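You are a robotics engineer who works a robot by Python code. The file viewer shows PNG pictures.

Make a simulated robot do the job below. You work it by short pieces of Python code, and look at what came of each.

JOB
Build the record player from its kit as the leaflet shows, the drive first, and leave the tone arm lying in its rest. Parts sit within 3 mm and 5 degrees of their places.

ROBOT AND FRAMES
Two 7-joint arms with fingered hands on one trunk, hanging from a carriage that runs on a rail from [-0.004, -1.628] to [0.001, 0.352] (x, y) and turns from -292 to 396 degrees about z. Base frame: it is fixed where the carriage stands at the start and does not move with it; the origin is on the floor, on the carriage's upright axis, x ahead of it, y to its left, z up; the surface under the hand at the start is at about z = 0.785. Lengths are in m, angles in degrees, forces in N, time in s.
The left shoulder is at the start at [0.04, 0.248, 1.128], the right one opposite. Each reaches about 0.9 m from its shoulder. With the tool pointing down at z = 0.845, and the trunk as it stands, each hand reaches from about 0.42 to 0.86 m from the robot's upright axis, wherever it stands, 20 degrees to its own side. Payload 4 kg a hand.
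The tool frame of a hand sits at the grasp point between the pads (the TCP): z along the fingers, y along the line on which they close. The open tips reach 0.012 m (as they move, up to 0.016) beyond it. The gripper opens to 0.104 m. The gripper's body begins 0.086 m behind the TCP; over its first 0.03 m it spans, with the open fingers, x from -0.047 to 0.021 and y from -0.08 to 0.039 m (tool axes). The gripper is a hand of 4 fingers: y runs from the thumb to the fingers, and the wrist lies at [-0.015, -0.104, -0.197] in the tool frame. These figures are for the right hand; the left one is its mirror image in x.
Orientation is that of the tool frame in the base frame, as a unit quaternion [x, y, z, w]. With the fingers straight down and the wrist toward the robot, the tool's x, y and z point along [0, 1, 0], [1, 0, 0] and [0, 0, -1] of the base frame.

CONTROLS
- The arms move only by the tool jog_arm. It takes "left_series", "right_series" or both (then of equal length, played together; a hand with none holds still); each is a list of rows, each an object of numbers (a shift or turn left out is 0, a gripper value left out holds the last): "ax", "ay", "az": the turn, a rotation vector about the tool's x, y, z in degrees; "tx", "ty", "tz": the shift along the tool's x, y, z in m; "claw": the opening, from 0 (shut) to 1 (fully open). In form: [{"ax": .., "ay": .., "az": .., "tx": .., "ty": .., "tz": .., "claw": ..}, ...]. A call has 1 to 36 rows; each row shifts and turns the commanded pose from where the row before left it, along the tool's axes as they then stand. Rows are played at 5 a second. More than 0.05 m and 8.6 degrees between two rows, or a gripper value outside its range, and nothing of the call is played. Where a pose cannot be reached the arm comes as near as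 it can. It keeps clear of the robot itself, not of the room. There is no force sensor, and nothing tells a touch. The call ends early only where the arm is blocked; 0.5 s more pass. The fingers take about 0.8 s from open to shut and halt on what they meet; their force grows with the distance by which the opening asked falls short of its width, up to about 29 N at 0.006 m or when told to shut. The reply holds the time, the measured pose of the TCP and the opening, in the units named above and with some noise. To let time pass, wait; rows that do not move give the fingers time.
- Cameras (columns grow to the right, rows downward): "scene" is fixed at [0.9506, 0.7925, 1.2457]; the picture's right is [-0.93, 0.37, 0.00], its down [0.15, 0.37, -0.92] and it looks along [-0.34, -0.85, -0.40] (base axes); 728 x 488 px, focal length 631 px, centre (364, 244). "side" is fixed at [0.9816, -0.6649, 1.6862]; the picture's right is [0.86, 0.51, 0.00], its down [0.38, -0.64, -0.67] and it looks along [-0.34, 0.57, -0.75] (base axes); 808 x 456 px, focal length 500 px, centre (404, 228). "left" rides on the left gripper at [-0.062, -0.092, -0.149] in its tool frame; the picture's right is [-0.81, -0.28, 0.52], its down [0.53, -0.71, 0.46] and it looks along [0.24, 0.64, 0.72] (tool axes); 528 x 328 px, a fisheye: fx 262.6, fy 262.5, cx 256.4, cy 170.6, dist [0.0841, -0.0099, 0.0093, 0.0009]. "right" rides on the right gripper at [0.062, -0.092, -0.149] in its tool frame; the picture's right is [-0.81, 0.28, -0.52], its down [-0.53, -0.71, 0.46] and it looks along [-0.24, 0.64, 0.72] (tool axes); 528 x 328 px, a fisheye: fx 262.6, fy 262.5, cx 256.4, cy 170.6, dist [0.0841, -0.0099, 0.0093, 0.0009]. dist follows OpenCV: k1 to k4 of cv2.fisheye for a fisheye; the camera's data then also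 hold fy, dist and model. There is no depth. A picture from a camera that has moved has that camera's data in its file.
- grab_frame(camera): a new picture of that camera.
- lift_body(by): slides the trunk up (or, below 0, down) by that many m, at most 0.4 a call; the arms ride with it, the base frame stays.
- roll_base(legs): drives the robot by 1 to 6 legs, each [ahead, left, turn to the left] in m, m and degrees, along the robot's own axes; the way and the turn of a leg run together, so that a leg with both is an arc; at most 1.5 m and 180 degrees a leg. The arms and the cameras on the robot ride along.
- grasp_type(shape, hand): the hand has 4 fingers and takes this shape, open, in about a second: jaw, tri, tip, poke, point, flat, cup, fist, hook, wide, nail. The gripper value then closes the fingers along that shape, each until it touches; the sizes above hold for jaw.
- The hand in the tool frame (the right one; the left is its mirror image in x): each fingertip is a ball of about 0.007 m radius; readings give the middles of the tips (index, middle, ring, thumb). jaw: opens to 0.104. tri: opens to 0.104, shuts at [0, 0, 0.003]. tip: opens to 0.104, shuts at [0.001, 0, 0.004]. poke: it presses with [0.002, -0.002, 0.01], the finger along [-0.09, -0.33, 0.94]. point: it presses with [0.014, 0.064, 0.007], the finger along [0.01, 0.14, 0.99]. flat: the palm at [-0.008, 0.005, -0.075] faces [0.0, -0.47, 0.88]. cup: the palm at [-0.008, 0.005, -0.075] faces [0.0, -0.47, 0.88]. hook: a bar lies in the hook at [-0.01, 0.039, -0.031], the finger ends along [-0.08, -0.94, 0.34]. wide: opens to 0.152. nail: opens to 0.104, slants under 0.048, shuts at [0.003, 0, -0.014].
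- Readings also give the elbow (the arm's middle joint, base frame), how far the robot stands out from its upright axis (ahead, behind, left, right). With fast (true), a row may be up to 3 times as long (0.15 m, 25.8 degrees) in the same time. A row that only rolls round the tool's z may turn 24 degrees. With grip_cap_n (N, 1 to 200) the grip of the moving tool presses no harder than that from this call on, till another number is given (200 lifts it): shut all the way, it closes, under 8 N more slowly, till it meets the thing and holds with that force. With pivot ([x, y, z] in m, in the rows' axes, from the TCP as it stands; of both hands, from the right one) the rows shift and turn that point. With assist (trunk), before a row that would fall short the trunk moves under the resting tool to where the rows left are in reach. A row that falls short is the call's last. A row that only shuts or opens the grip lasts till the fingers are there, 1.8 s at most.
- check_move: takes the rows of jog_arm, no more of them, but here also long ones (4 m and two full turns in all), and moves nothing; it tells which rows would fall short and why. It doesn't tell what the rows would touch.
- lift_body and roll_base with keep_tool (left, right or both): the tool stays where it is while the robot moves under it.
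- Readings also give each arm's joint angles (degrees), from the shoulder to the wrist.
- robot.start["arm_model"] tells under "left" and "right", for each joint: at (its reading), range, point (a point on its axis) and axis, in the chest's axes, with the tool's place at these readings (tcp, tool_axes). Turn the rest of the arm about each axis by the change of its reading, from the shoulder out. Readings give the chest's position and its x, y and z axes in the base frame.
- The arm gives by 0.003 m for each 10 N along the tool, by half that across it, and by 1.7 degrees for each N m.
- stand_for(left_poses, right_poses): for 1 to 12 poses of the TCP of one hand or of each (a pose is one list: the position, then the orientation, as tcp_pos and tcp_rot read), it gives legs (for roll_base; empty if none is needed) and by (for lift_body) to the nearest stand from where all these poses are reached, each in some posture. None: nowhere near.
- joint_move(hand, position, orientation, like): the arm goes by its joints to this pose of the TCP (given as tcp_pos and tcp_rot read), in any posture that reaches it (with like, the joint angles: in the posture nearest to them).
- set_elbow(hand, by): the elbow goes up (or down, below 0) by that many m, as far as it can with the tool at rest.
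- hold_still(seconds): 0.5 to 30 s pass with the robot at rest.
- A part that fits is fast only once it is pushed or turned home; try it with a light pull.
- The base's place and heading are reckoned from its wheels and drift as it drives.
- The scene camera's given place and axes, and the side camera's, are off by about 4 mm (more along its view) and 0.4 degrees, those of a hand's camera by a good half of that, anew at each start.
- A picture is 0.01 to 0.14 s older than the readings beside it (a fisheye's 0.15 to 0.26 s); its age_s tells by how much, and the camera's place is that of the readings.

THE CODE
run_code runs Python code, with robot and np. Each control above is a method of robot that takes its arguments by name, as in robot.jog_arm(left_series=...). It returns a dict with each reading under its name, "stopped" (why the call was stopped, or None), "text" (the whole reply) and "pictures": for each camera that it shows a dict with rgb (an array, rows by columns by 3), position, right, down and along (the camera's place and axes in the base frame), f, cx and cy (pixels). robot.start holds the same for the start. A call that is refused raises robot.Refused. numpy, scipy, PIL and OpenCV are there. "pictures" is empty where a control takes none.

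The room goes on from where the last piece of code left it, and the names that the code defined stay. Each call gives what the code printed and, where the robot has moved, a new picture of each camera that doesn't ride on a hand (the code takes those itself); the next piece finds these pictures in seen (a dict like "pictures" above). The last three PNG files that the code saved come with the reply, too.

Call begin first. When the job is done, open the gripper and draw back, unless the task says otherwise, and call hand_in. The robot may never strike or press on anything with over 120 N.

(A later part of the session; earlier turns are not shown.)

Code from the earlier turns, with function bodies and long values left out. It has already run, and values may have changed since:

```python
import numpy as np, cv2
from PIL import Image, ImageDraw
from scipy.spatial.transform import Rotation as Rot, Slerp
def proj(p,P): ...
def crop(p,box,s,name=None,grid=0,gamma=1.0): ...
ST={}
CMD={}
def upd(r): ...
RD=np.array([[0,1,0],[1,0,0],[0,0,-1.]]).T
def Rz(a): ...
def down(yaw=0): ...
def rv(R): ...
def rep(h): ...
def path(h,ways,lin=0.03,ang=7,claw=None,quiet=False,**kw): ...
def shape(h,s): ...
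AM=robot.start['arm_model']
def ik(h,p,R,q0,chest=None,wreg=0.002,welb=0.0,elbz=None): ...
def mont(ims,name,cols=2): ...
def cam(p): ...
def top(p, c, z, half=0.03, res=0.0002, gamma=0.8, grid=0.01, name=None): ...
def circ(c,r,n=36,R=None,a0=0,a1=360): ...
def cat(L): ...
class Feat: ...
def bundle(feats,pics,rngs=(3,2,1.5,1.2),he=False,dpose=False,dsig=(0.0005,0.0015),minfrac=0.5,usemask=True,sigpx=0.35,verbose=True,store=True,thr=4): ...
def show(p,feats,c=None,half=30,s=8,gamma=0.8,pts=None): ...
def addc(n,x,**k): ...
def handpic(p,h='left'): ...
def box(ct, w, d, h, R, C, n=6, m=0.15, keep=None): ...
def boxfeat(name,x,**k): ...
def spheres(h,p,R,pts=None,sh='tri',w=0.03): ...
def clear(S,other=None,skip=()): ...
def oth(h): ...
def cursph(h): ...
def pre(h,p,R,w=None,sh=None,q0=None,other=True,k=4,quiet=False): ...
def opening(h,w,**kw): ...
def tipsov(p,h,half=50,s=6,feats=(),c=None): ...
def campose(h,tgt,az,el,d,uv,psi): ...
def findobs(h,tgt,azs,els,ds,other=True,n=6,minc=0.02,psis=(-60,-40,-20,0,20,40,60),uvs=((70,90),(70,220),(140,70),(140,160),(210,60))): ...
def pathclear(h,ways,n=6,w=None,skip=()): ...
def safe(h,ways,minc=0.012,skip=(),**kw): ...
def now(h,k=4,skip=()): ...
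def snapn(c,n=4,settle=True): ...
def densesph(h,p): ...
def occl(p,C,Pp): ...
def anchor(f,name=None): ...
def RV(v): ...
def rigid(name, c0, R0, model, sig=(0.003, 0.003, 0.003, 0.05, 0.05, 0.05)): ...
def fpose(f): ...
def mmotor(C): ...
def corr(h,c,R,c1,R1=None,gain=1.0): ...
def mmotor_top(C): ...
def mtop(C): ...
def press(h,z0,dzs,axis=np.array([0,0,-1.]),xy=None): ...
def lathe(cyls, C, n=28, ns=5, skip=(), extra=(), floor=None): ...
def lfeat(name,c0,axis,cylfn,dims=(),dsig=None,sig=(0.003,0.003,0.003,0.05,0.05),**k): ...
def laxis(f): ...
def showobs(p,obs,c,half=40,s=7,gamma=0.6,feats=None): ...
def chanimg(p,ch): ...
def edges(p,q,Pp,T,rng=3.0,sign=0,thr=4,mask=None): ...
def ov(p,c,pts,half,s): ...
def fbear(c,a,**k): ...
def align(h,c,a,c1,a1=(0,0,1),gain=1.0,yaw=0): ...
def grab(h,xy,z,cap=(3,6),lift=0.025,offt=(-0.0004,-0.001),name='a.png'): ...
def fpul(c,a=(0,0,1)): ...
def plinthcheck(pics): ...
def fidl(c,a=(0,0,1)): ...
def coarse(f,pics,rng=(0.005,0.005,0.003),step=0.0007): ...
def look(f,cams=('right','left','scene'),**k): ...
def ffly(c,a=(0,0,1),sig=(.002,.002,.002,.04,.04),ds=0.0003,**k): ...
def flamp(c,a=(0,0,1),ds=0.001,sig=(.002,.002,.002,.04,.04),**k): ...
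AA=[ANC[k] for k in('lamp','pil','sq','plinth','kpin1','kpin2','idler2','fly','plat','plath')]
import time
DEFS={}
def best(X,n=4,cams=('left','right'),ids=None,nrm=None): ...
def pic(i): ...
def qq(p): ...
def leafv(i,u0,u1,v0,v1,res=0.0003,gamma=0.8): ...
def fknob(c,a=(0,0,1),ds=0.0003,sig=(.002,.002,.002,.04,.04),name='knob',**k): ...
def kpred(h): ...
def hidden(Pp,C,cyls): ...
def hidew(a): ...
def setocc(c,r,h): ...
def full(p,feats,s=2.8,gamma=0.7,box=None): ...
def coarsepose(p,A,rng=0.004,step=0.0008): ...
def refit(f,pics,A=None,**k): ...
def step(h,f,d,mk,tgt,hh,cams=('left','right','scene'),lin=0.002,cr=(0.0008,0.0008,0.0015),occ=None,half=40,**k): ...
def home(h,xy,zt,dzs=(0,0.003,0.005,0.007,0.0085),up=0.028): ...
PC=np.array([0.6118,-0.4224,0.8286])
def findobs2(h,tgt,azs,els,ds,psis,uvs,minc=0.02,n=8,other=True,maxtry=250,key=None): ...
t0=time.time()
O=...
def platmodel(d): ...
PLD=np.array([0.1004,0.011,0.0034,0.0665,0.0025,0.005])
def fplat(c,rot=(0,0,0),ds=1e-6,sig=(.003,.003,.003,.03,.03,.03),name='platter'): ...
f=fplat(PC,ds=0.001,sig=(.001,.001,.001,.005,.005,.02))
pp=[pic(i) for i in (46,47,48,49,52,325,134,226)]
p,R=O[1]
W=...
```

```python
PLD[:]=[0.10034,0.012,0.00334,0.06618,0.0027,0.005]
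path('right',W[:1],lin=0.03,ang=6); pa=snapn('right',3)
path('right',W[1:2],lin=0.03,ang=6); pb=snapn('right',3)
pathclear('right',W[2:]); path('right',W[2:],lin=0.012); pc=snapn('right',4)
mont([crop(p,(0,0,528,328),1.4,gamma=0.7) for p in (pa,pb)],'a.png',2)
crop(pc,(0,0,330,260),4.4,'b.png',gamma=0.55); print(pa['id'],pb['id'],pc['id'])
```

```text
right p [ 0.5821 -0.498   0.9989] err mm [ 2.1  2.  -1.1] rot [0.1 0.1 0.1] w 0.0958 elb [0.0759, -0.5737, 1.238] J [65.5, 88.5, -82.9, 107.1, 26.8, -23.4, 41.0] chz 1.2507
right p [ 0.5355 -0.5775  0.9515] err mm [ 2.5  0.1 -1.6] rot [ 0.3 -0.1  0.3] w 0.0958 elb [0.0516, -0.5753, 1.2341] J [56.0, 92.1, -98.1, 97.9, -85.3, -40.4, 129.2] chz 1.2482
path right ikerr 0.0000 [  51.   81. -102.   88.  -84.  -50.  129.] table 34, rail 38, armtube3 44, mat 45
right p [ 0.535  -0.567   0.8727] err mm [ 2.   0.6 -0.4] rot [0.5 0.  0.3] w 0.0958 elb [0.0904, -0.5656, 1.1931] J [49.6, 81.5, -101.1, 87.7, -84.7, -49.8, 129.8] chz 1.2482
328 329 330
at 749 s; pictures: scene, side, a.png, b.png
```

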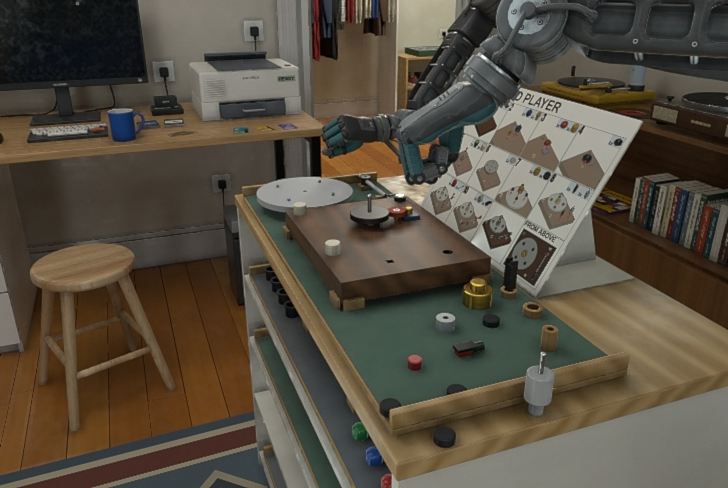

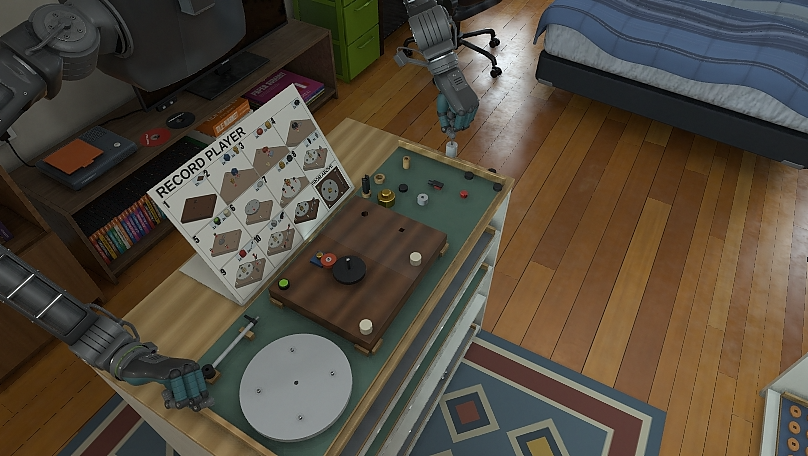

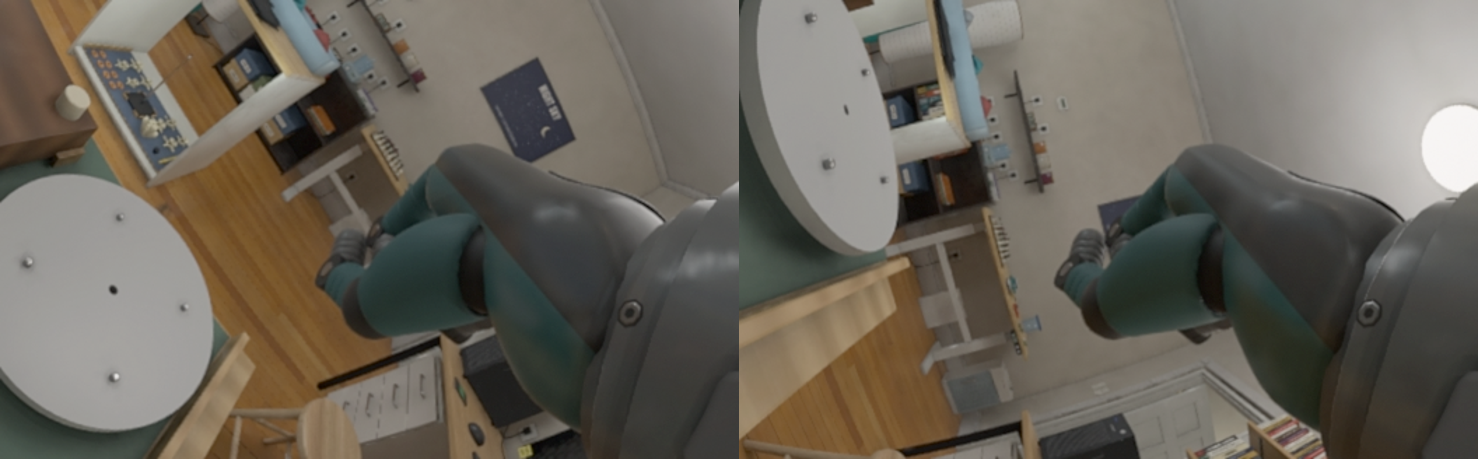

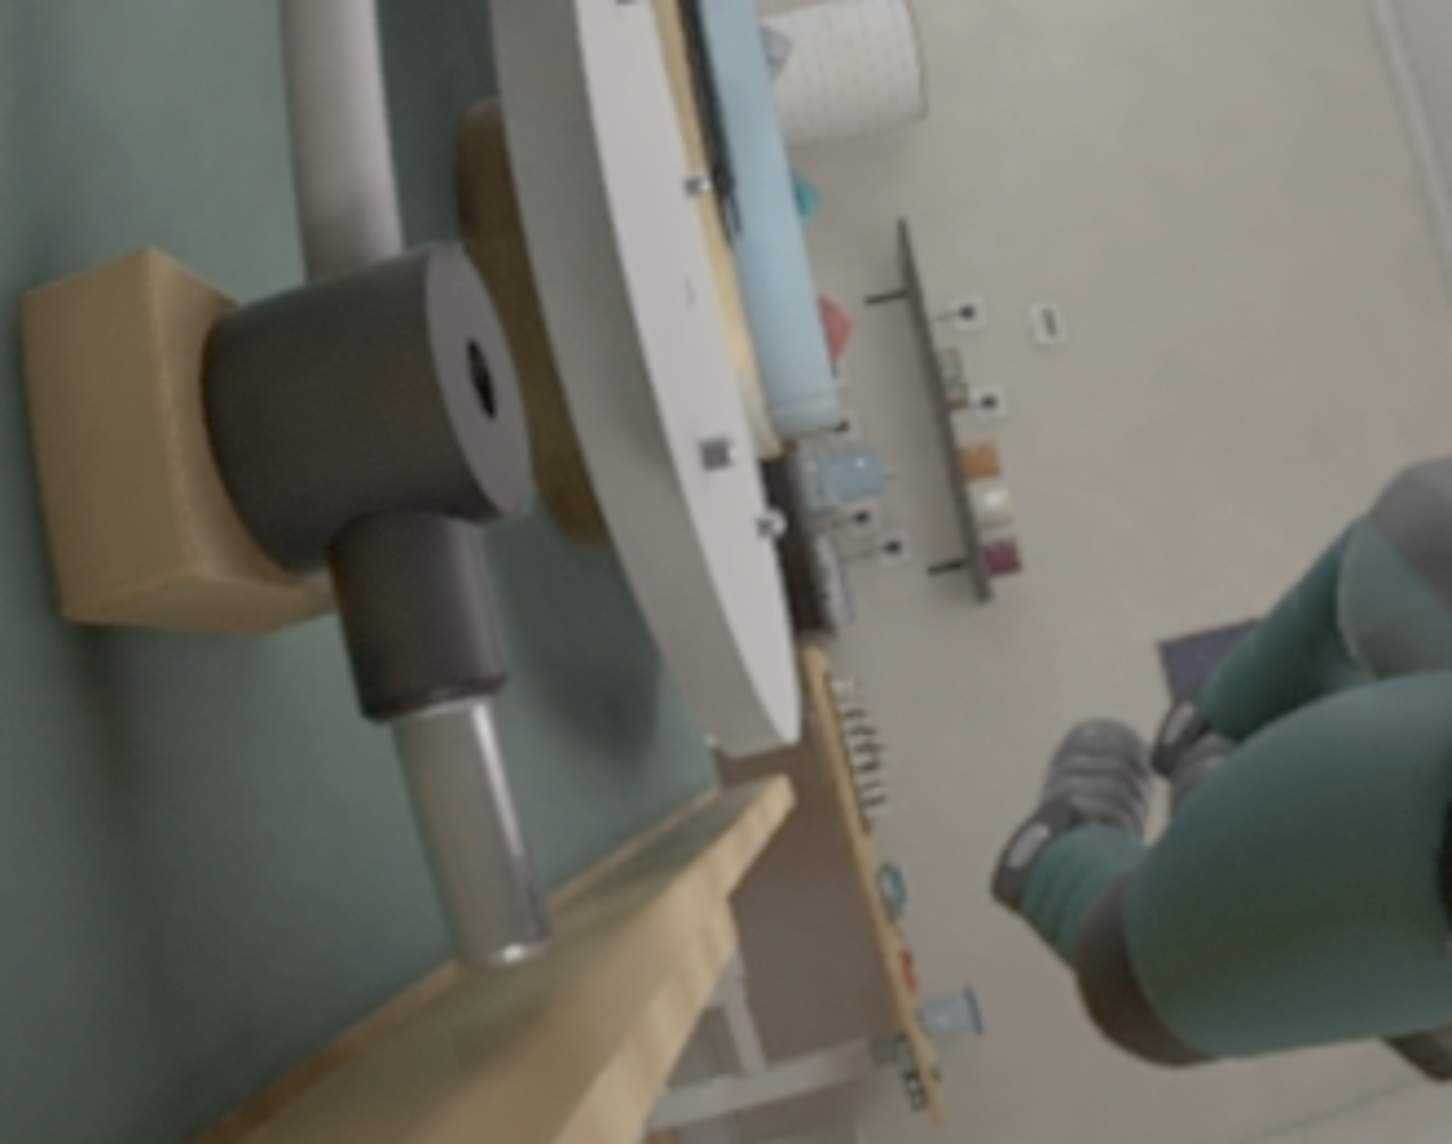

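```python
path('right',[(CMD['right'][0]+[0,0,0.03],None)],lin=0.012); pd=snapn('right',3)
p_,R_=CMD['right']; Wq=[(p_+[0,0.0,0.03],Rz(18)@R_)]
if pathclear('right',Wq)>0.02: path('right',Wq,lin=0.02,ang=5)
pe=snapn('right',3)
for p in (pa,pb,pc,pd,pe):
    coarsepose(p,AA); bundle(AA,[p],rngs=(3,2,1.5),dpose=True,minfrac=0.15,thr=2.5,verbose=False); print(p['id'],np.round(p['dpose']*1000,1))
mont([full(p,AA,s=2.2,box=(0,0,330,328)) for p in (pd,pe)],'a.png',2)
mont([top(p,(0.66,-0.535),z,half=(0.08,0.04),res=0.00025,grid=0.01) for p,z in ((pic(48),0.812),(pa,0.812),(pic(48),0.7955),(pa,0.7955))],'b.png',4)
```

```text
right p [ 0.534  -0.5675  0.9038] err mm [1.  0.1 0.7] rot [ 0.3 -0.   0.1] w 0.0958 elb [0.0801, -0.5695, 1.2116] J [51.1, 85.7, -99.1, 92.6, -84.2, -46.3, 128.4] chz 1.2482
path right ikerr 0.0000 [  54.   88.  -99.   84. -120.  -47.  160.] rail 62, table 69, mat 75, armtube3 76
right p [ 0.535  -0.5673  0.9328] err mm [ 2.   0.3 -0.3] rot [0.1 0.2 0. ] w 0.0958 elb [0.0708, -0.5708, 1.219] J [53.6, 88.0, -97.5, 84.2, -120.0, -46.9, 160.4] chz 1.2481
328 [ 0.4  0.8 -0.9  2.   1.7 -1.5]
329 [-0.5 -0.3  0.   4.7  1.3  0.2]
330 [ 0.2  0.  -0.3  5.8  2.8 -0.1]
331 [ 0.  -0.4  0.   5.5  2.3 -0.1]
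332 [ 1.  -1.   0.2  2.9  1.3 -2. ]
at 752 s; pictures: scene, side, a.png, b.png
```

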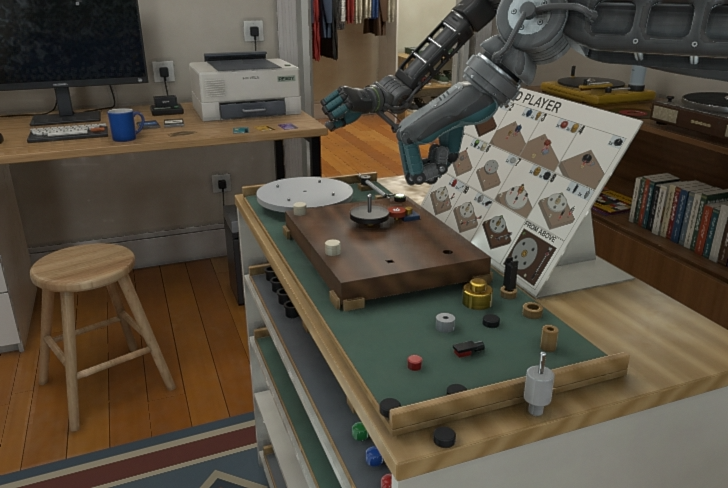

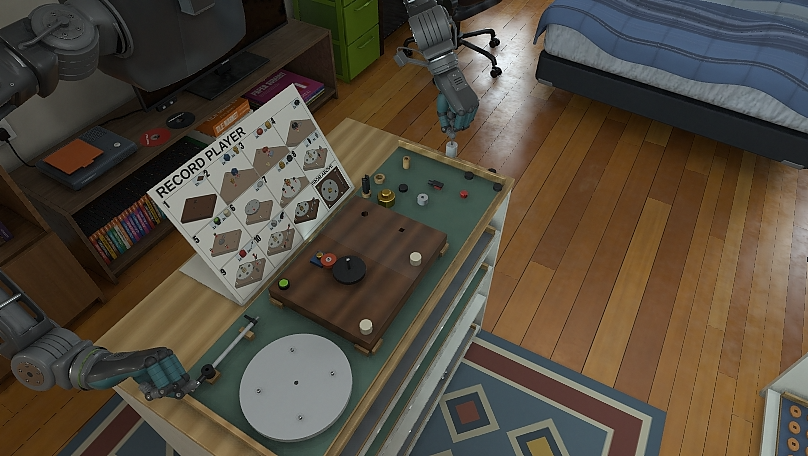

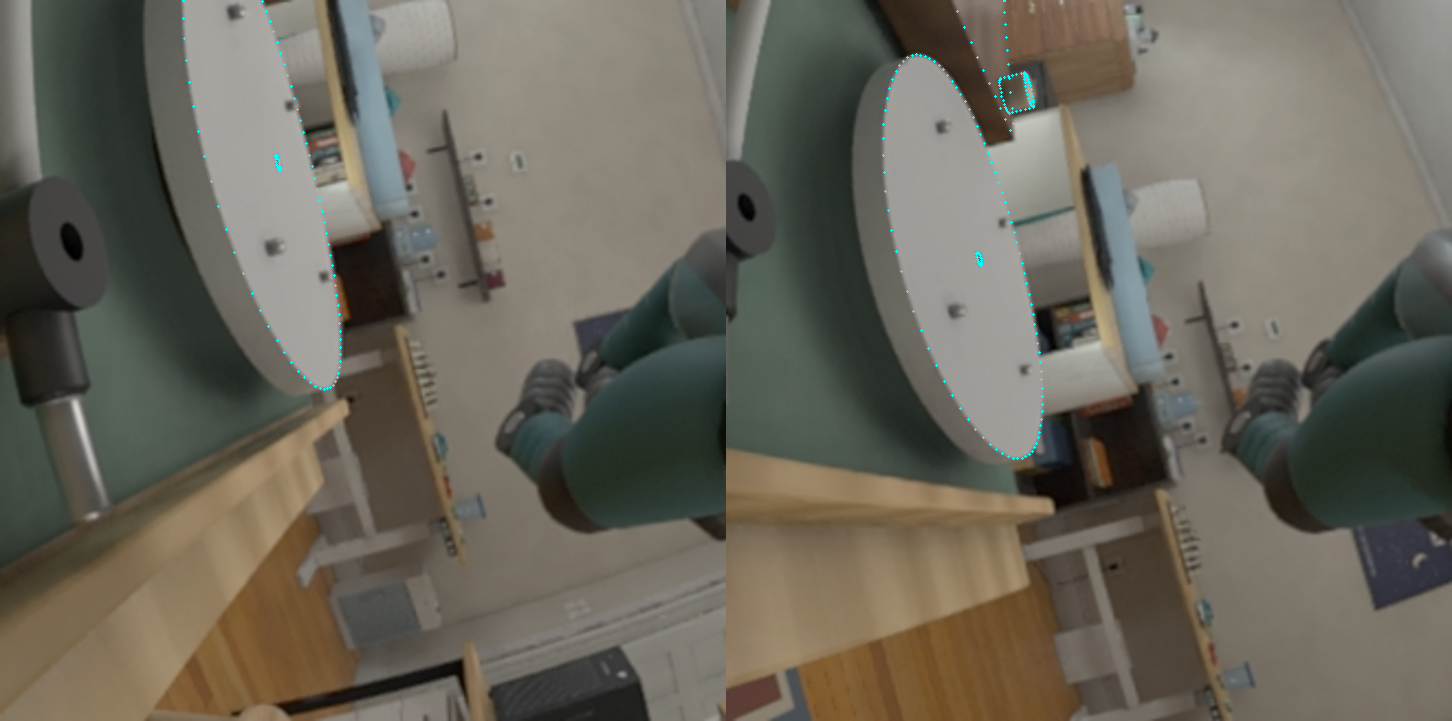

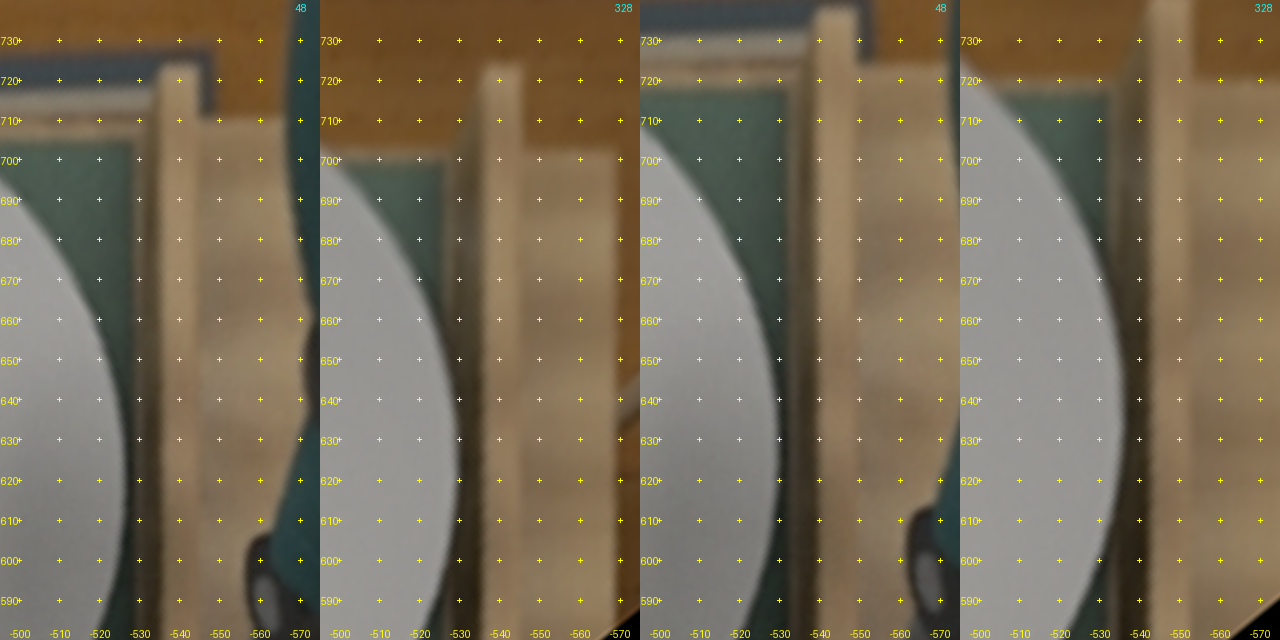

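```python
W=[(np.array([0.533,-0.5676,0.97]),O[1][1]),W[0],(np.array([0.60,-0.45,1.02]),down(0))]
safe('right',W,lin=0.03,ang=6,minc=0.03)
shape('right','tip'); opening('right',0.07)
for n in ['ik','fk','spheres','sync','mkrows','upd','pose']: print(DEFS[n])
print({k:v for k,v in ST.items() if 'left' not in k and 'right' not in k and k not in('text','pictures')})
```

```text
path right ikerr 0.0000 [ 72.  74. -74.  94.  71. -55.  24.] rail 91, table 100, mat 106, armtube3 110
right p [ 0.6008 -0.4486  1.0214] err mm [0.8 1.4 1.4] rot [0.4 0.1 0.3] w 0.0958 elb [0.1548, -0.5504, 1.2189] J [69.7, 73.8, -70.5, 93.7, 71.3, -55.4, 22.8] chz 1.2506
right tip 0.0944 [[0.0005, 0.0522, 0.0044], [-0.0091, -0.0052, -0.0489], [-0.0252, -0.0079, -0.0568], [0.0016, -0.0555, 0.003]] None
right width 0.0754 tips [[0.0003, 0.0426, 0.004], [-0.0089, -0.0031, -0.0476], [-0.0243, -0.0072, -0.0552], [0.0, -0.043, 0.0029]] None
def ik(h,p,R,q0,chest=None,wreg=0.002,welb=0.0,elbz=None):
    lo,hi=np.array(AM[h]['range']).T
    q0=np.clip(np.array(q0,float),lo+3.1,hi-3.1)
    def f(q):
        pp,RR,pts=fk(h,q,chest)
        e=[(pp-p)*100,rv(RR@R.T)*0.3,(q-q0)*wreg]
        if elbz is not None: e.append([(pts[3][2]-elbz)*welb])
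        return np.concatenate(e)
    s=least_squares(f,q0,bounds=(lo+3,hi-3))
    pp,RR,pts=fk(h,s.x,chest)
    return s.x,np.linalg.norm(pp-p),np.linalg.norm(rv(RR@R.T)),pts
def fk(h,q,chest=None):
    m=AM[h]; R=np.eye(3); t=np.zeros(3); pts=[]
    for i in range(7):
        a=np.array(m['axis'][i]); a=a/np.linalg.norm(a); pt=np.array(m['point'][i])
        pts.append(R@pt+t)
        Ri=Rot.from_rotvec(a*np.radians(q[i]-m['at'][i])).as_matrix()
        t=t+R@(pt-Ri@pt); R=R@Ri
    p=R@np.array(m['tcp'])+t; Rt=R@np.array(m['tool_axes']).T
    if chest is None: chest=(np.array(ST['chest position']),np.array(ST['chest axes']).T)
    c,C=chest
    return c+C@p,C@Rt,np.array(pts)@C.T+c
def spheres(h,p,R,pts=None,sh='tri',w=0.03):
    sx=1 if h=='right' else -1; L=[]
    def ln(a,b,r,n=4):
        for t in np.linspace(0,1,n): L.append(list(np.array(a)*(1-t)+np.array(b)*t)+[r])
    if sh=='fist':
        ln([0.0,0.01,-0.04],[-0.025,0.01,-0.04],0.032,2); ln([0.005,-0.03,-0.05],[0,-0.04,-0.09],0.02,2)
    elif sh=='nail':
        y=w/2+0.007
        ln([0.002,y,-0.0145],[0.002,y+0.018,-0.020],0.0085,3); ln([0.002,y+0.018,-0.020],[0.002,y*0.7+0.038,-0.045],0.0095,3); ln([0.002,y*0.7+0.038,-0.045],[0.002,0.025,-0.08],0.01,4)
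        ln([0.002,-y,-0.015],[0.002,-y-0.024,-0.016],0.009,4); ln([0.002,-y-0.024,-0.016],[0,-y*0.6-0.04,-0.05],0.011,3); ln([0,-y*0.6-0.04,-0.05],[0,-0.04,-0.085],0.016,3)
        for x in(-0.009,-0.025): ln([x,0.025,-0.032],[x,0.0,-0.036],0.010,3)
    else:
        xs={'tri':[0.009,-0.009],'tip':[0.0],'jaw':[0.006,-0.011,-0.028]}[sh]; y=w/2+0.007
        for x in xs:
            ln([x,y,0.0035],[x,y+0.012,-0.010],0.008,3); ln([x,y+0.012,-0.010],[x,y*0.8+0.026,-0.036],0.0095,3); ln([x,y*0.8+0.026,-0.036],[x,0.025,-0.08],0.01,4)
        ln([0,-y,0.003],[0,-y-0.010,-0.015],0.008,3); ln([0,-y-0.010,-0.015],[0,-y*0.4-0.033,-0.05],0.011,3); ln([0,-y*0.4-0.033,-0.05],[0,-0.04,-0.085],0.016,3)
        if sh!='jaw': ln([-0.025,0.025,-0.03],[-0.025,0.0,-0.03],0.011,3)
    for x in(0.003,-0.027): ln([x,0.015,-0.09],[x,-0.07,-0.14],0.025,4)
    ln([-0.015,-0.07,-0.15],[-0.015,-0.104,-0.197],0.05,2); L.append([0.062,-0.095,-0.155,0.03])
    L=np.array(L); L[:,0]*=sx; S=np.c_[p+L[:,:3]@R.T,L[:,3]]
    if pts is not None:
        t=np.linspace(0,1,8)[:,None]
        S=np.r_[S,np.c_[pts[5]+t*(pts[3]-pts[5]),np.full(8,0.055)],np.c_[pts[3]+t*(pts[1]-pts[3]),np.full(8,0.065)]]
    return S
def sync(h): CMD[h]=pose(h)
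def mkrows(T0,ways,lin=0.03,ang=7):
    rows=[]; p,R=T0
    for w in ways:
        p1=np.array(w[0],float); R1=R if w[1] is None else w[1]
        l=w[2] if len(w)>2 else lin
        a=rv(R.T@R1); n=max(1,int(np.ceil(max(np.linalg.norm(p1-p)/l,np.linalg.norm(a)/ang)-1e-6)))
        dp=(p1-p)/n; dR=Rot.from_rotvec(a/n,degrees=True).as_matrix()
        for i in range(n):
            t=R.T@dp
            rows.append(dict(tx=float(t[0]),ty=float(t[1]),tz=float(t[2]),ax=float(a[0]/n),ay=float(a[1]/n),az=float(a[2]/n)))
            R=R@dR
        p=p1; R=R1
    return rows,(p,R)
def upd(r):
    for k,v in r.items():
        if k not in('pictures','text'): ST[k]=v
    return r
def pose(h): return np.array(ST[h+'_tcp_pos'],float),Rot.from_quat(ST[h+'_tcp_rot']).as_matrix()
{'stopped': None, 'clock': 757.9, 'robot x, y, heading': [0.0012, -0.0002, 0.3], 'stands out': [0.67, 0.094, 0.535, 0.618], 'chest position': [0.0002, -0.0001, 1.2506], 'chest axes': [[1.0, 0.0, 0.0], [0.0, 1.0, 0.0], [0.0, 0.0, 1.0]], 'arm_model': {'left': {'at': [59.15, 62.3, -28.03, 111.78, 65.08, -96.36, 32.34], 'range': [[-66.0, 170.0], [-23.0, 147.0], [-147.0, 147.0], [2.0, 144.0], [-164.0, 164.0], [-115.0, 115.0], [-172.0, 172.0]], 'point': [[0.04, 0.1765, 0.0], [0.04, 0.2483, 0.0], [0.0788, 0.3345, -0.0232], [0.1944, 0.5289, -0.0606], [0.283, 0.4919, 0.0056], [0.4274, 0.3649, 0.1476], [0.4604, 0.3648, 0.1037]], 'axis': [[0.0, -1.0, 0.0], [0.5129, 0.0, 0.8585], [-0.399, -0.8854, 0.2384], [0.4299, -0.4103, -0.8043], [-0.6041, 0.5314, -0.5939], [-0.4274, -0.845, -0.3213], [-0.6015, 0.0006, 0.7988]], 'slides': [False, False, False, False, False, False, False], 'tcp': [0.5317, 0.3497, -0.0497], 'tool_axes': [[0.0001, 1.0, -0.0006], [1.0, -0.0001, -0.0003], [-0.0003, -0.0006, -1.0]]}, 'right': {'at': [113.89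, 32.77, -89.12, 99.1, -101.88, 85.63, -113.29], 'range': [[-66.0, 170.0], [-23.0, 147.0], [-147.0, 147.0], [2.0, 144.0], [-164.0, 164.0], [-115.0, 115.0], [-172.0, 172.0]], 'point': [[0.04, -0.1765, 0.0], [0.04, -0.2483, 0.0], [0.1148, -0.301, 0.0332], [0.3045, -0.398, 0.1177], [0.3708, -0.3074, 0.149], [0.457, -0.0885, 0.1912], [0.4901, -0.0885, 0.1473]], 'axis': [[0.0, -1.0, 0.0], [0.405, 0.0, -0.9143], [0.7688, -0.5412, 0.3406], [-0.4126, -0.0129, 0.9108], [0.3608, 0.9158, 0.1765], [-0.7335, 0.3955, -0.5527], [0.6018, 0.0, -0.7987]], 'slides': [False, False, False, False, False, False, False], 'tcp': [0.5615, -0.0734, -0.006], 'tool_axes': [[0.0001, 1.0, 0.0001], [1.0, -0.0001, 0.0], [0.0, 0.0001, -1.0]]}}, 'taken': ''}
at 758 s; pictures: scene, side
```

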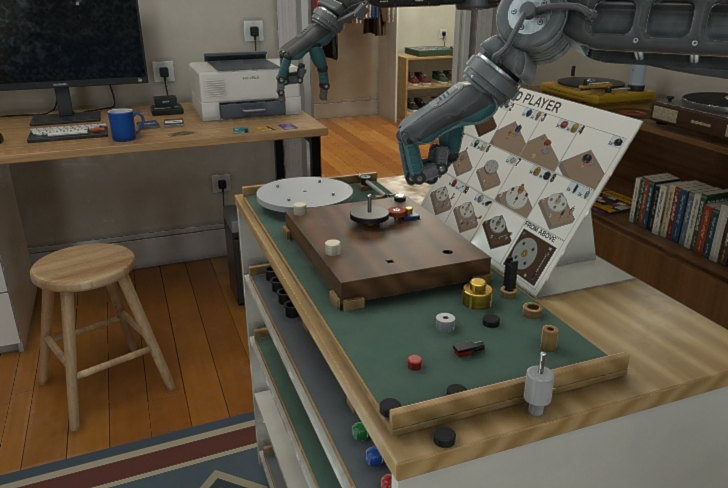

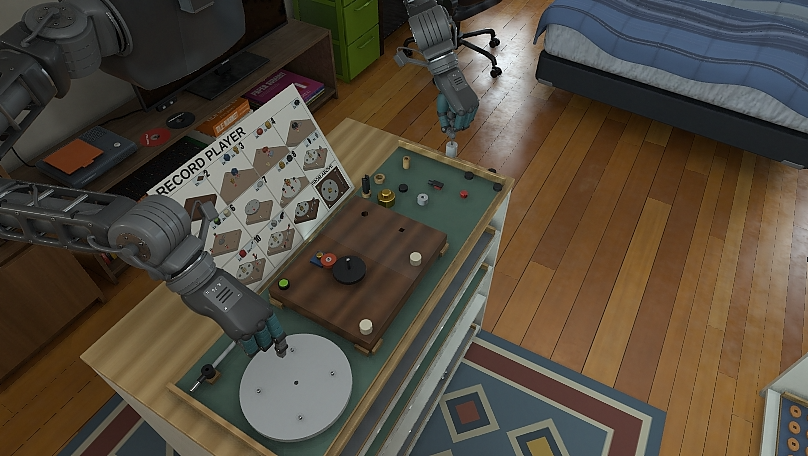

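```python
def sphov(p,h,half=40,s=8,c=None,gamma=0.7):
    q=cam(p); S=densesph(h,p); cc=proj(q,(p['cmd'][h][0]+p['cmd'][h][1]@np.array([0,0,-0.03])) if c is None else c); x0,y0=int(cc[0]-half),int(cc[1]-half)
    im=crop(p,(x0,y0,x0+2*half,y0+2*half),s,gamma=gamma); im2=im.copy(); d=ImageDraw.Draw(im2)
    uv=proj(q,S[:,:3]); rr=S[:,3]/np.linalg.norm(S[:,:3]-q['position'],axis=1)*q['f']
    for (u,v),r,r0 in list(zip(uv,rr,S[:,3]))[::2]:
        if r0<0.015: X,Y=(u-x0+.5)*s,(v-y0+.5)*s; d.ellipse([X-r*s,Y-r*s,X+r*s,Y+r*s],outline=(255,0,255))
    return [im,im2]
ps=snapn('scene',4); pd_=snapn('side',4)
mont(sphov(ps,'right',36,5)+sphov(pd_,'right',45,4),'a.png',4)
def rimpose(h,c,az,th,dz=-0.015,yh=0.038,rb=0.0075,out=0.0):
    # c: top centre of the platter; ball centres at dz below the top, just outside the rim
    u=np.array([np.cos(np.radians(az)),np.sin(np.radians(az)),0]); yaw=az-90 if h=='left' else az+90
    R=down(yaw); t=np.cross([0,0,1],u); R=Rot.from_rotvec(t*np.radians(th)).as_matrix()@R
    below=max(0,-dz-PLD[1]); rc=PLD[0]+np.sqrt(rb**2-below**2); m=np.asarray(c)+u*(np.sqrt(rc**2-yh**2)+out)+[0,0,dz]
    return m-R@np.array([0,0,0.0035]),R
def fakest(h,p,R,yh,q):
    sx=1 if h=='right' else -1
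    st=dict(ST); st[h+'_shape']='tip'; st[h+'_fingertips']=[[0,yh,0.004],[-0.009*sx,-0.003,-0.0476],[-0.0245*sx,-0.007,-0.055],[0,-yh,0.003]]; st[h+'_joint angles']=q
    return dict(st=st,cmd={h:(p,R)},cam=h)
PT=np.array([0.56298,-0.1790,0.87175]); PC=np.array([0.6118,-0.42239,0.82876])
for az in (45,55,65):
  for th in (10,20):
    for yh in (0.03,0.038):
        o=[]
        for h,a in(('left',az),('right',az-180)):
            for c in(PC,PT):
                p,R=rimpose(h,c,a,th,yh=yh,out=0.004); cl=clear(densesph(h,fakest(h,p,R,yh,None)),skip=('platter','mat','table'))
                k=min(cl,key=cl.get); o.append('%s %.0f'%(k,cl[k]*1000))
        print(az,th,yh,o)
```

```text
45 10 0.03 ['plinth 9', 'plinth 10', 'rail 4', 'plinth 10']
45 10 0.038 ['plinth 7', 'plinth 10', 'rail 1', 'plinth 10']
45 20 0.03 ['plinth 5', 'plinth 10', 'rail 3', 'plinth 10']
45 20 0.038 ['plinth 3', 'plinth 10', 'rail 1', 'plinth 10']
55 10 0.03 ['plinth 2', 'plinth 10', 'rail -1', 'lamp 8']
55 10 0.038 ['plinth 1', 'plinth 10', 'rail -3', 'plinth 10']
55 20 0.03 ['plinth -2', 'plinth 10', 'rail -2', 'lamp 7']
55 20 0.038 ['plinth -3', 'plinth 10', 'rail -3', 'plinth 10']
65 10 0.03 ['plinth -1', 'knobA 9', 'rail -4', 'lamp 10']
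65 10 0.038 ['plinth -1', 'knobA 9', 'rail -5', 'lamp 7']
65 20 0.03 ['plinth -6', 'knobA 7', 'rail -5', 'lamp 9']
65 20 0.038 ['plinth -6', 'knobA 8', 'rail -5', 'lamp 7']
at 758 s; pictures: a.png
```

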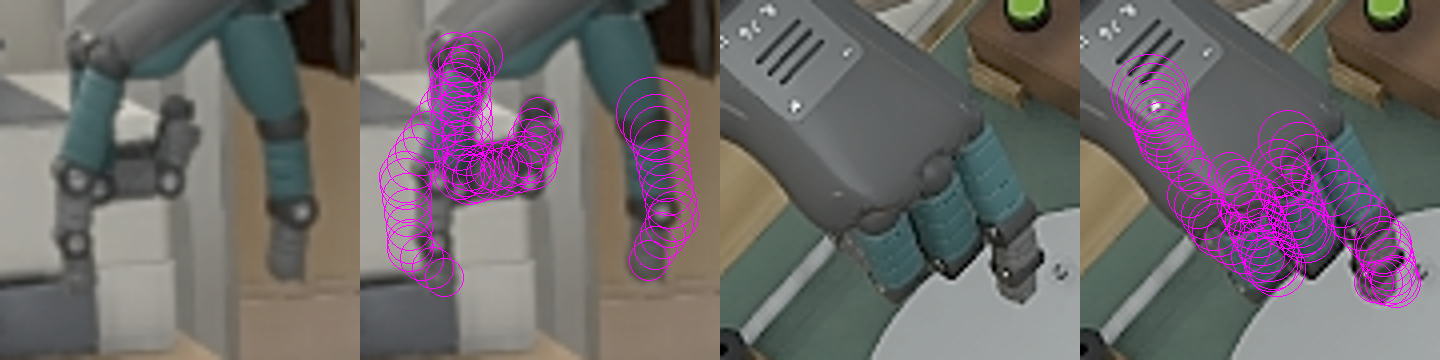

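```python
def setchest(yb,hd,z):
    ST['chest position']=[0,yb,z]; ST['chest axes']=Rz(hd).T.tolist()
sv=(ST['chest position'],ST['chest axes'])
AZ,TH,YH=40,20,0.032
q0s={'left':[70,20,-88,60,40,-50,45],'right':[60,50,-85,100,20,-50,100]}
try:
  for yb in(-0.12,-0.2,-0.3):
    for hd in(-10,-20,-30):
        setchest(yb,hd,1.25); o=[]
        for h,a in(('left',AZ),('right',AZ-180)):
            for c in(PC,PT):
                p,R=rimpose(h,c,a,TH,yh=YH); s,cl=pre(h,p,R,sh='tip',w=0.05,q0=q0s[h],other=False,quiet=True)
                o.append('%s e%.0f lf%.0f'%(np.round(s[0]).astype(int).tolist(),s[1]*1000,cl['leaf']*1000))
        print(yb,hd); print('   '+'\n   '.join(o))
finally:
    ST['chest position'],ST['chest axes']=sv
```

```text
-0.12 -10
   [64, -15, -55, 10, 80, -35, -29] e31 lf56
   [54, 31, -61, 66, 88, -53, -16] e0 lf71
   [54, 54, -84, 99, 21, -59, 115] e0 lf115
   [53, 28, -85, 109, 14, -92, 127] e0 lf-3
-0.12 -20
   [64, -5, -50, 11, 82, -42, -30] e9 lf72
   [50, 49, -62, 79, 92, -46, -10] e0 lf93
   [57, 39, -85, 89, 23, -57, 107] e0 lf114
   [54, 18, -87, 101, 14, -88, 121] e0 lf-19
-0.12 -30
   [57, 18, -58, 40, 82, -43, -11] e0 lf70
   [47, 67, -67, 89, 100, -36, -8] e0 lf112
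   [59, 25, -86, 78, 25, -54, 100] e0 lf109
   [55, 7, -89, 93, 14, -84, 116] e0 lf-33
-0.2 -10
   [64, -9, -50, 10, 82, -44, -36] e12 lf60
   [50, 39, -57, 68, 93, -56, -23] e0 lf41
   [53, 45, -84, 101, 17, -68, 119] e0 lf115
   [52, 15, -86, 101, 12, -97, 128] e0 lf5
-0.2 -20
   [57, 12, -55, 34, 83, -48, -22] e0 lf56
   [44, 57, -57, 80, 100, -48, -20] e0 lf71
   [56, 32, -85, 91, 18, -66, 112] e0 lf115
   [53, 5, -88, 94, 12, -93, 123] e0 lf-10
-0.2 -30
   [51, 33, -60, 57, 85, -43, -9] e0 lf69
   [44, 76, -68, 90, 115, -36, -23] e0 lf110
   [58, 19, -87, 81, 20, -62, 106] e0 lf115
   [53, -5, -90, 86, 12, -88, 119] e0 lf-25
-0.3 -10
   [60, 5, -50, 24, 85, -54, -37] e0 lf46
   [46, 46, -50, 67, 99, -61, -34] e0 lf15
   [52, 33, -85, 99, 14, -78, 123] e0 lf115
   [52, -2, -87, 87, 11, -100, 130] e0 lf12
-0.3 -20
   [51, 28, -55, 52, 88, -50, -21] e0 lf47
   [37, 65, -51, 78, 111, -51, -34] e0 lf58
   [54, 20, -86, 90, 15, -75, 117] e0 lf115
   [52, -11, -90, 79, 10, -94, 126] e0 lf-3
-0.3 -30
   [45, 47, -56, 67, 92, -43, -14] e0 lf68
   [51, 85, -81, 86, 137, -38, -46] e0 lf123
   [56, 8, -88, 80, 16, -70, 111] e0 lf115
   [47, -20, -90, 73, 6, -89, 118] e1 lf-24
at 758 s; pictures: none, as the robot has not moved
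```

```python
sv=(ST['chest position'],ST['chest axes'])
try:
  for AZ,TH in((42,20),):
   for z in(1.25,1.33):
    for yb,hd in((-0.2,-20),(-0.25,-15),(-0.3,-15),(-0.36,-10),(-0.42,-10)):
        setchest(yb,hd,z); o=[]
        for h,a,c in(('left',AZ,PC),('left',AZ,PT),('right',AZ-180,PT)):
            p,R=rimpose(h,c,a,TH,yh=YH); s,cl=pre(h,p,R,sh='tip',w=0.05,q0=q0s[h],other=False,quiet=True)
            o.append('%s e%.0f lf%.0f'%(np.round(s[0]).astype(int).tolist(),s[1]*1000,cl['leaf']*1000))
        q=np.array(s[0]); o.append('elb %s wr %s'%(np.round(s[3][3],2),np.round(s[3][5],3)))
        for ez in(0.05,):
            s2=ik(h,p,R,q,welb=50,elbz=s[3][3][2]+ez); o.append('up: %s lf%.0f'%(np.round(s2[0]).astype(int).tolist(),1000*clear(spheres(h,p,R,s2[3],'tip',0.05))['leaf']))
        print(z,yb,hd); print('   '+'\n   '.join(o))
finally:
    ST['chest position'],ST['chest axes']=sv
```

```text
1.25 -0.2 -20
   [56, 14, -58, 39, 82, -46, -17] e0 lf53
   [45, 59, -59, 82, 100, -45, -17] e0 lf75
   [54, 6, -88, 94, 12, -91, 122] e0 lf-7
   elb [ 0.2  -0.54  1.06] wr [ 0.355 -0.225  1.04 ]
   up: [65, 5, -99, 94, 23, -88, 132] lf14
1.25 -0.25 -15
   [57, 12, -56, 37, 84, -49, -23] e0 lf43
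   [44, 54, -54, 76, 100, -52, -24] e0 lf45
   [53, 3, -88, 92, 12, -95, 125] e0 lf5
   elb [ 0.23 -0.55  1.05] wr [ 0.355 -0.225  1.04 ]
   up: [64, 2, -99, 92, 23, -92, 136] lf26
1.25 -0.3 -15
   [54, 20, -56, 46, 86, -50, -23] e0 lf38
   [41, 57, -50, 75, 104, -55, -31] e0 lf34
   [52, -5, -89, 84, 11, -96, 126] e0 lf8
   elb [ 0.24 -0.56  1.05] wr [ 0.355 -0.225  1.04 ]
   up: [64, -6, -100, 84, 24, -92, 137] lf29
1.25 -0.36 -10
   [55, 18, -53, 40, 87, -54, -31] e0 lf29
   [43, 51, -46, 65, 102, -63, -39] e0 lf9
   [52, -11, -88, 77, 11, -97, 129] e0 lf17
   elb [ 0.26 -0.56  1.06] wr [ 0.355 -0.225  1.04 ]
   up: [64, -12, -100, 77, 27, -94, 140] lf36
1.25 -0.42 -10
   [53, 24, -51, 44, 90, -57, -34] e0 lf25
   [42, 52, -42, 58, 104, -68, -47] e0 lf9
   [53, -20, -90, 67, 12, -93, 131] e5 lf20
   elb [ 0.25 -0.57  1.07] wr [ 0.352 -0.238  1.04 ]
   up: [64, -20, -101, 68, 28, -90, 140] lf34
1.33 -0.2 -20
   [57, 1, -45, 11, 86, -40, -42] e7 lf117
   [36, 50, -52, 71, 98, -44, -26] e0 lf105
   [47, 4, -91, 84, 6, -82, 124] e0 lf-6
   elb [ 0.18 -0.52  1.11] wr [ 0.355 -0.225  1.04 ]
   up: [59, 3, -105, 84, 18, -80, 135] lf19
1.33 -0.25 -15
   [57, 0, -45, 11, 86, -42, -45] e8 lf110
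   [37, 45, -49, 65, 98, -51, -34] e0 lf74
   [46, 1, -91, 82, 5, -86, 127] e0 lf6
   elb [ 0.21 -0.54  1.11] wr [ 0.355 -0.225  1.04 ]
   up: [59, 0, -105, 82, 19, -83, 139] lf30
1.33 -0.3 -15
   [57, 4, -43, 11, 88, -47, -50] e2 lf112
   [35, 48, -44, 63, 101, -54, -40] e0 lf60
   [46, -7, -92, 74, 5, -86, 128] e0 lf8
   elb [ 0.21 -0.54  1.11] wr [ 0.355 -0.225  1.04 ]
   up: [59, -9, -106, 74, 21, -84, 140] lf32
1.33 -0.36 -10
   [57, 4, -43, 11, 88, -49, -54] e5 lf105
   [40, 42, -42, 51, 99, -62, -50] e0 lf51
   [46, -13, -91, 66, 6, -88, 132] e0 lf17
   elb [ 0.23 -0.55  1.11] wr [ 0.355 -0.225  1.04 ]
   up: [59, -15, -107, 66, 25, -85, 143] lf39
1.33 -0.42 -10
   [56, 9, -41, 11, 90, -54, -58] e2 lf105
   [41, 42, -38, 42, 100, -67, -58] e0 lf58
   [44, -20, -90, 58, 3, -83, 131] e10 lf17
   elb [ 0.22 -0.57  1.12] wr [ 0.349 -0.249  1.042]
   up: [55, -20, -103, 60, 20, -81, 140] lf33
at 758 s; pictures: none, as the robot has not moved
```

```python
print([k for k in ST if 'left' in k])
shape('left','tip'); opening('left',0.07)
safe('right',[(np.array([0.60,-0.22,1.04]),down(0))],minc=0.03)
safe('left',[(np.array([0.62,0.20,1.03]),down(-20))],minc=0.03)
C0=(np.array(ST['chest position']),np.array(ST['chest axes']).T); CMD0={h:(CMD[h][0].copy(),CMD[h][1].copy()) for h in CMD}
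r=upd(robot.roll_base(legs=[[0,-0.30,0]])); print(r['stopped'],ST['chest position'],ST['chest axes'],ST['robot x, y, heading'])
r=upd(robot.roll_base(legs=[[0,0,-15]])); print(r['stopped'],ST['chest position'],ST['chest axes'],ST['robot x, y, heading'])
upd(robot.hold_still(seconds=0.5))
C1=(np.array(ST['chest position']),np.array(ST['chest axes']).T); print(C0,C1)
dR=C1[1]@C0[1].T
for h in CMD:
    p=C1[0]+dR@(CMD0[h][0]-C0[0]); p[2]=CMD0[h][0][2]; CMD[h]=(p,dR@CMD0[h][1]); rep(h)
```

```text
['left_tcp_pos', 'left_tcp_rot', 'left_width', 'left_shape', 'left_fingertips', 'left_joint angles', 'left_elbow', 'trunk travel left (down, up)', "left joints allow a turn about the tool's z of"]
left tip 0.0947 [[-0.0005, 0.0541, 0.0037], [0.0092, -0.0045, -0.0483], [0.0254, -0.0073, -0.0553], [-0.0002, -0.0572, 0.0023]] None
left width 0.0732 tips [[0.0006, 0.0424, 0.0037], [0.0088, -0.0037, -0.0472], [0.0252, -0.0065, -0.0547], [0.0007, -0.0432, 0.0027]] None
path right ikerr 0.0000 [ 74.  53. -73. 106.  53. -74.  54.] leaf 128, flypin 144, knobB 167, fly 169
right p [ 0.6011 -0.2177  1.0435] err mm [1.1 2.3 3.5] rot [ 0.2 -0.1  0.3] w 0.0754 elb [0.2558, -0.49, 1.2054] J [76.8, 53.0, -75.2, 105.9, 54.3, -73.0, 54.2] chz 1.2478
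path left ikerr 0.0000 [ 80.  51. -81.  98.  66. -60.  31.] pillarpin 181, head 187, cw 188, cap 190
left p [0.6208 0.2002 1.0327] err mm [0.8 0.2 2.7] rot [-0.2  0.1 -0. ] w 0.0732 elb [0.266, 0.4852, 1.2165] J [80.0, 51.3, -79.6, 98.2, 66.8, -60.4, 30.3] chz 1.2478
None [-0.0023, -0.2996, 1.2471] [[1.0, -0.0001, -0.0001], [0.0001, 1.0, 0.0001], [0.0001, -0.0001, 1.0]] [-0.0008, -0.3003, -0.2]
None [-0.0021, -0.2995, 1.2471] [[0.9655, -0.2603, 0.0], [0.2603, 0.9655, 0.0003], [-0.0001, -0.0003, 1.0]] [0.0013, -0.3014, -14.7]
(array([-0.0012,  0.0004,  1.2478]), array([[ 1.    ,  0.0001,  0.    ],
       [-0.0001,  1.    ,  0.0001],
       [ 0.    , -0.0001,  1.    ]])) (array([-0.0022, -0.2999,  1.2471]), array([[ 0.9655,  0.2605,  0.    ],
       [-0.2605,  0.9655,  0.    ],
       [ 0.    ,  0.    ,  1.    ]]))
left p [ 0.6518 -0.2684  1.0319] err mm [2.2 0.5 1.9] rot [-0.   0.3  0. ] w 0.0732 elb [0.3781, 0.0994, 1.2147] J [79.9, 51.3, -79.7, 98.1, 66.8, -60.4, 30.3] chz 1.2471
right p [ 0.5218 -0.6677  1.042 ] err mm [0.9 1.5 2. ] rot [ 0.2 -0.1  0.3] w 0.0754 elb [0.1144, -0.8378, 1.2054] J [76.8, 53.2, -75.2, 105.9, 54.3, -72.9, 54.1] chz 1.2471
at 768 s; pictures: scene, side
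```

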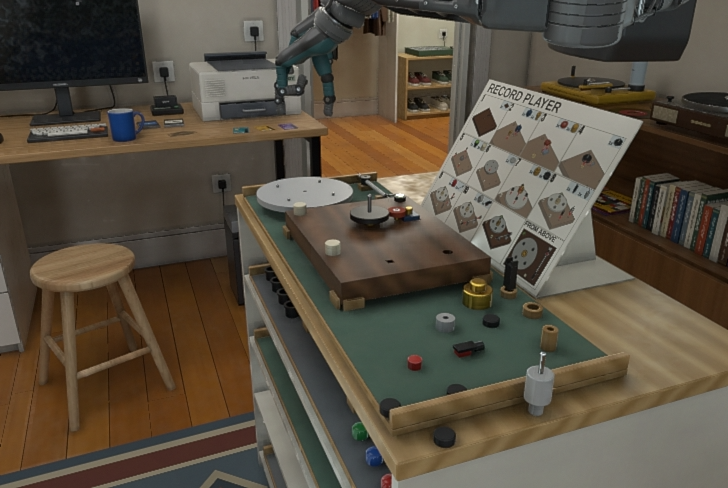

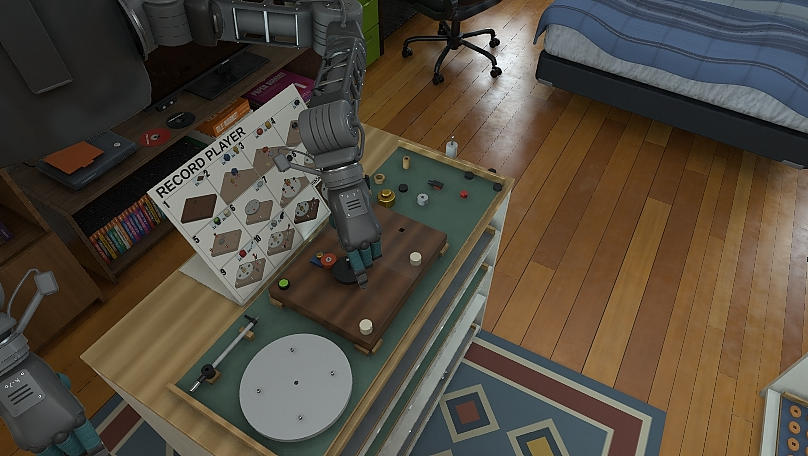

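```python
AZ=44; THS={'left':17,'right':22}; YH=0.033; AZS={'left':AZ,'right':AZ-180}
def rimp(h,c,out=0.0,up=0.0,dz=-0.015): 
    p,R=rimpose(h,c,AZS[h],THS[h],dz=dz,yh=YH,out=out); return p+[0,0,up],R
for h in CMD: opening(h,2*YH-0.0105)
for h in('left','right'):
    p,R=rimp(h,PC,out=0.012,up=0.075)
    safe(h,[(p+[0,0,0.07],R),(p,R,0.02)],minc=0.025,lin=0.03,ang=6)
PL=[snapn('left',3),snapn('right',3)]
AP=[a for a in AA if a.name not in('Aplat','Aplath')]+[hidew(anchor(fplat(PC,(-0.0003,-0.0007,-0.0011)),'Aplatter'))]
for p in PL:
    coarsepose(p,AP,rng=0.009,step=0.001); print(p['dpose'])
    bundle(AP,[p],rngs=(3,2.5,2,1.5),dpose=True,dsig=(0.005,0.01),minfrac=0.1,thr=2.5,verbose=False); print(p['cam'],np.round(p['dpose']*1000,1))
mont([full(p,AP,s=1.45) for p in PL],'a.png',2)
```

```text
left width 0.0551 tips [[-0.0002, 0.0349, 0.0041], [0.0088, -0.0037, -0.0472], [0.0252, -0.0065, -0.0547], [0.0004, -0.0358, 0.0027]] None
right width 0.0558 tips [[0.0, 0.0348, 0.0047], [-0.0089, -0.0031, -0.0476], [-0.0248, -0.0066, -0.057], [-0.0001, -0.0358, 0.003]] None
path left ikerr 0.0000 [ 65.  31. -74.  60.  92. -47.  -7.] knobB 40, plinth 48, platter 50, leaf 75
left p [ 0.6959 -0.3415  0.8945] err mm [1.4 1.  2.4] rot [ 0.2  0.3 -0.1] w 0.0551 elb [0.4017, -0.001, 1.1359] J [66.1, 31.4, -74.2, 60.6, 92.6, -47.3, -7.4] chz 1.246
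path right ikerr 0.0000 [ 58.  33. -82. 105.  21. -78. 114.] platter 50, arm 67, rail 69, armtube3 80
right p [ 0.5298 -0.5006  0.8942] err mm [1.  1.9 2.2] rot [0.2 0.1 0.3] w 0.0558 elb [0.1694, -0.762, 1.0982] J [58.3, 33.2, -81.4, 105.2, 21.0, -78.0, 113.9] chz 1.2469
[0.    0.001 0.002 0.    0.    0.   ]
left [ 0.9  1.   2.7  5.3  7.6 -1.7]
[0.    0.003 0.002 0.    0.    0.   ]
right [-0.2  1.5  2.3  8.   2.4  5.4]
at 777 s; pictures: scene, side, a.png
```

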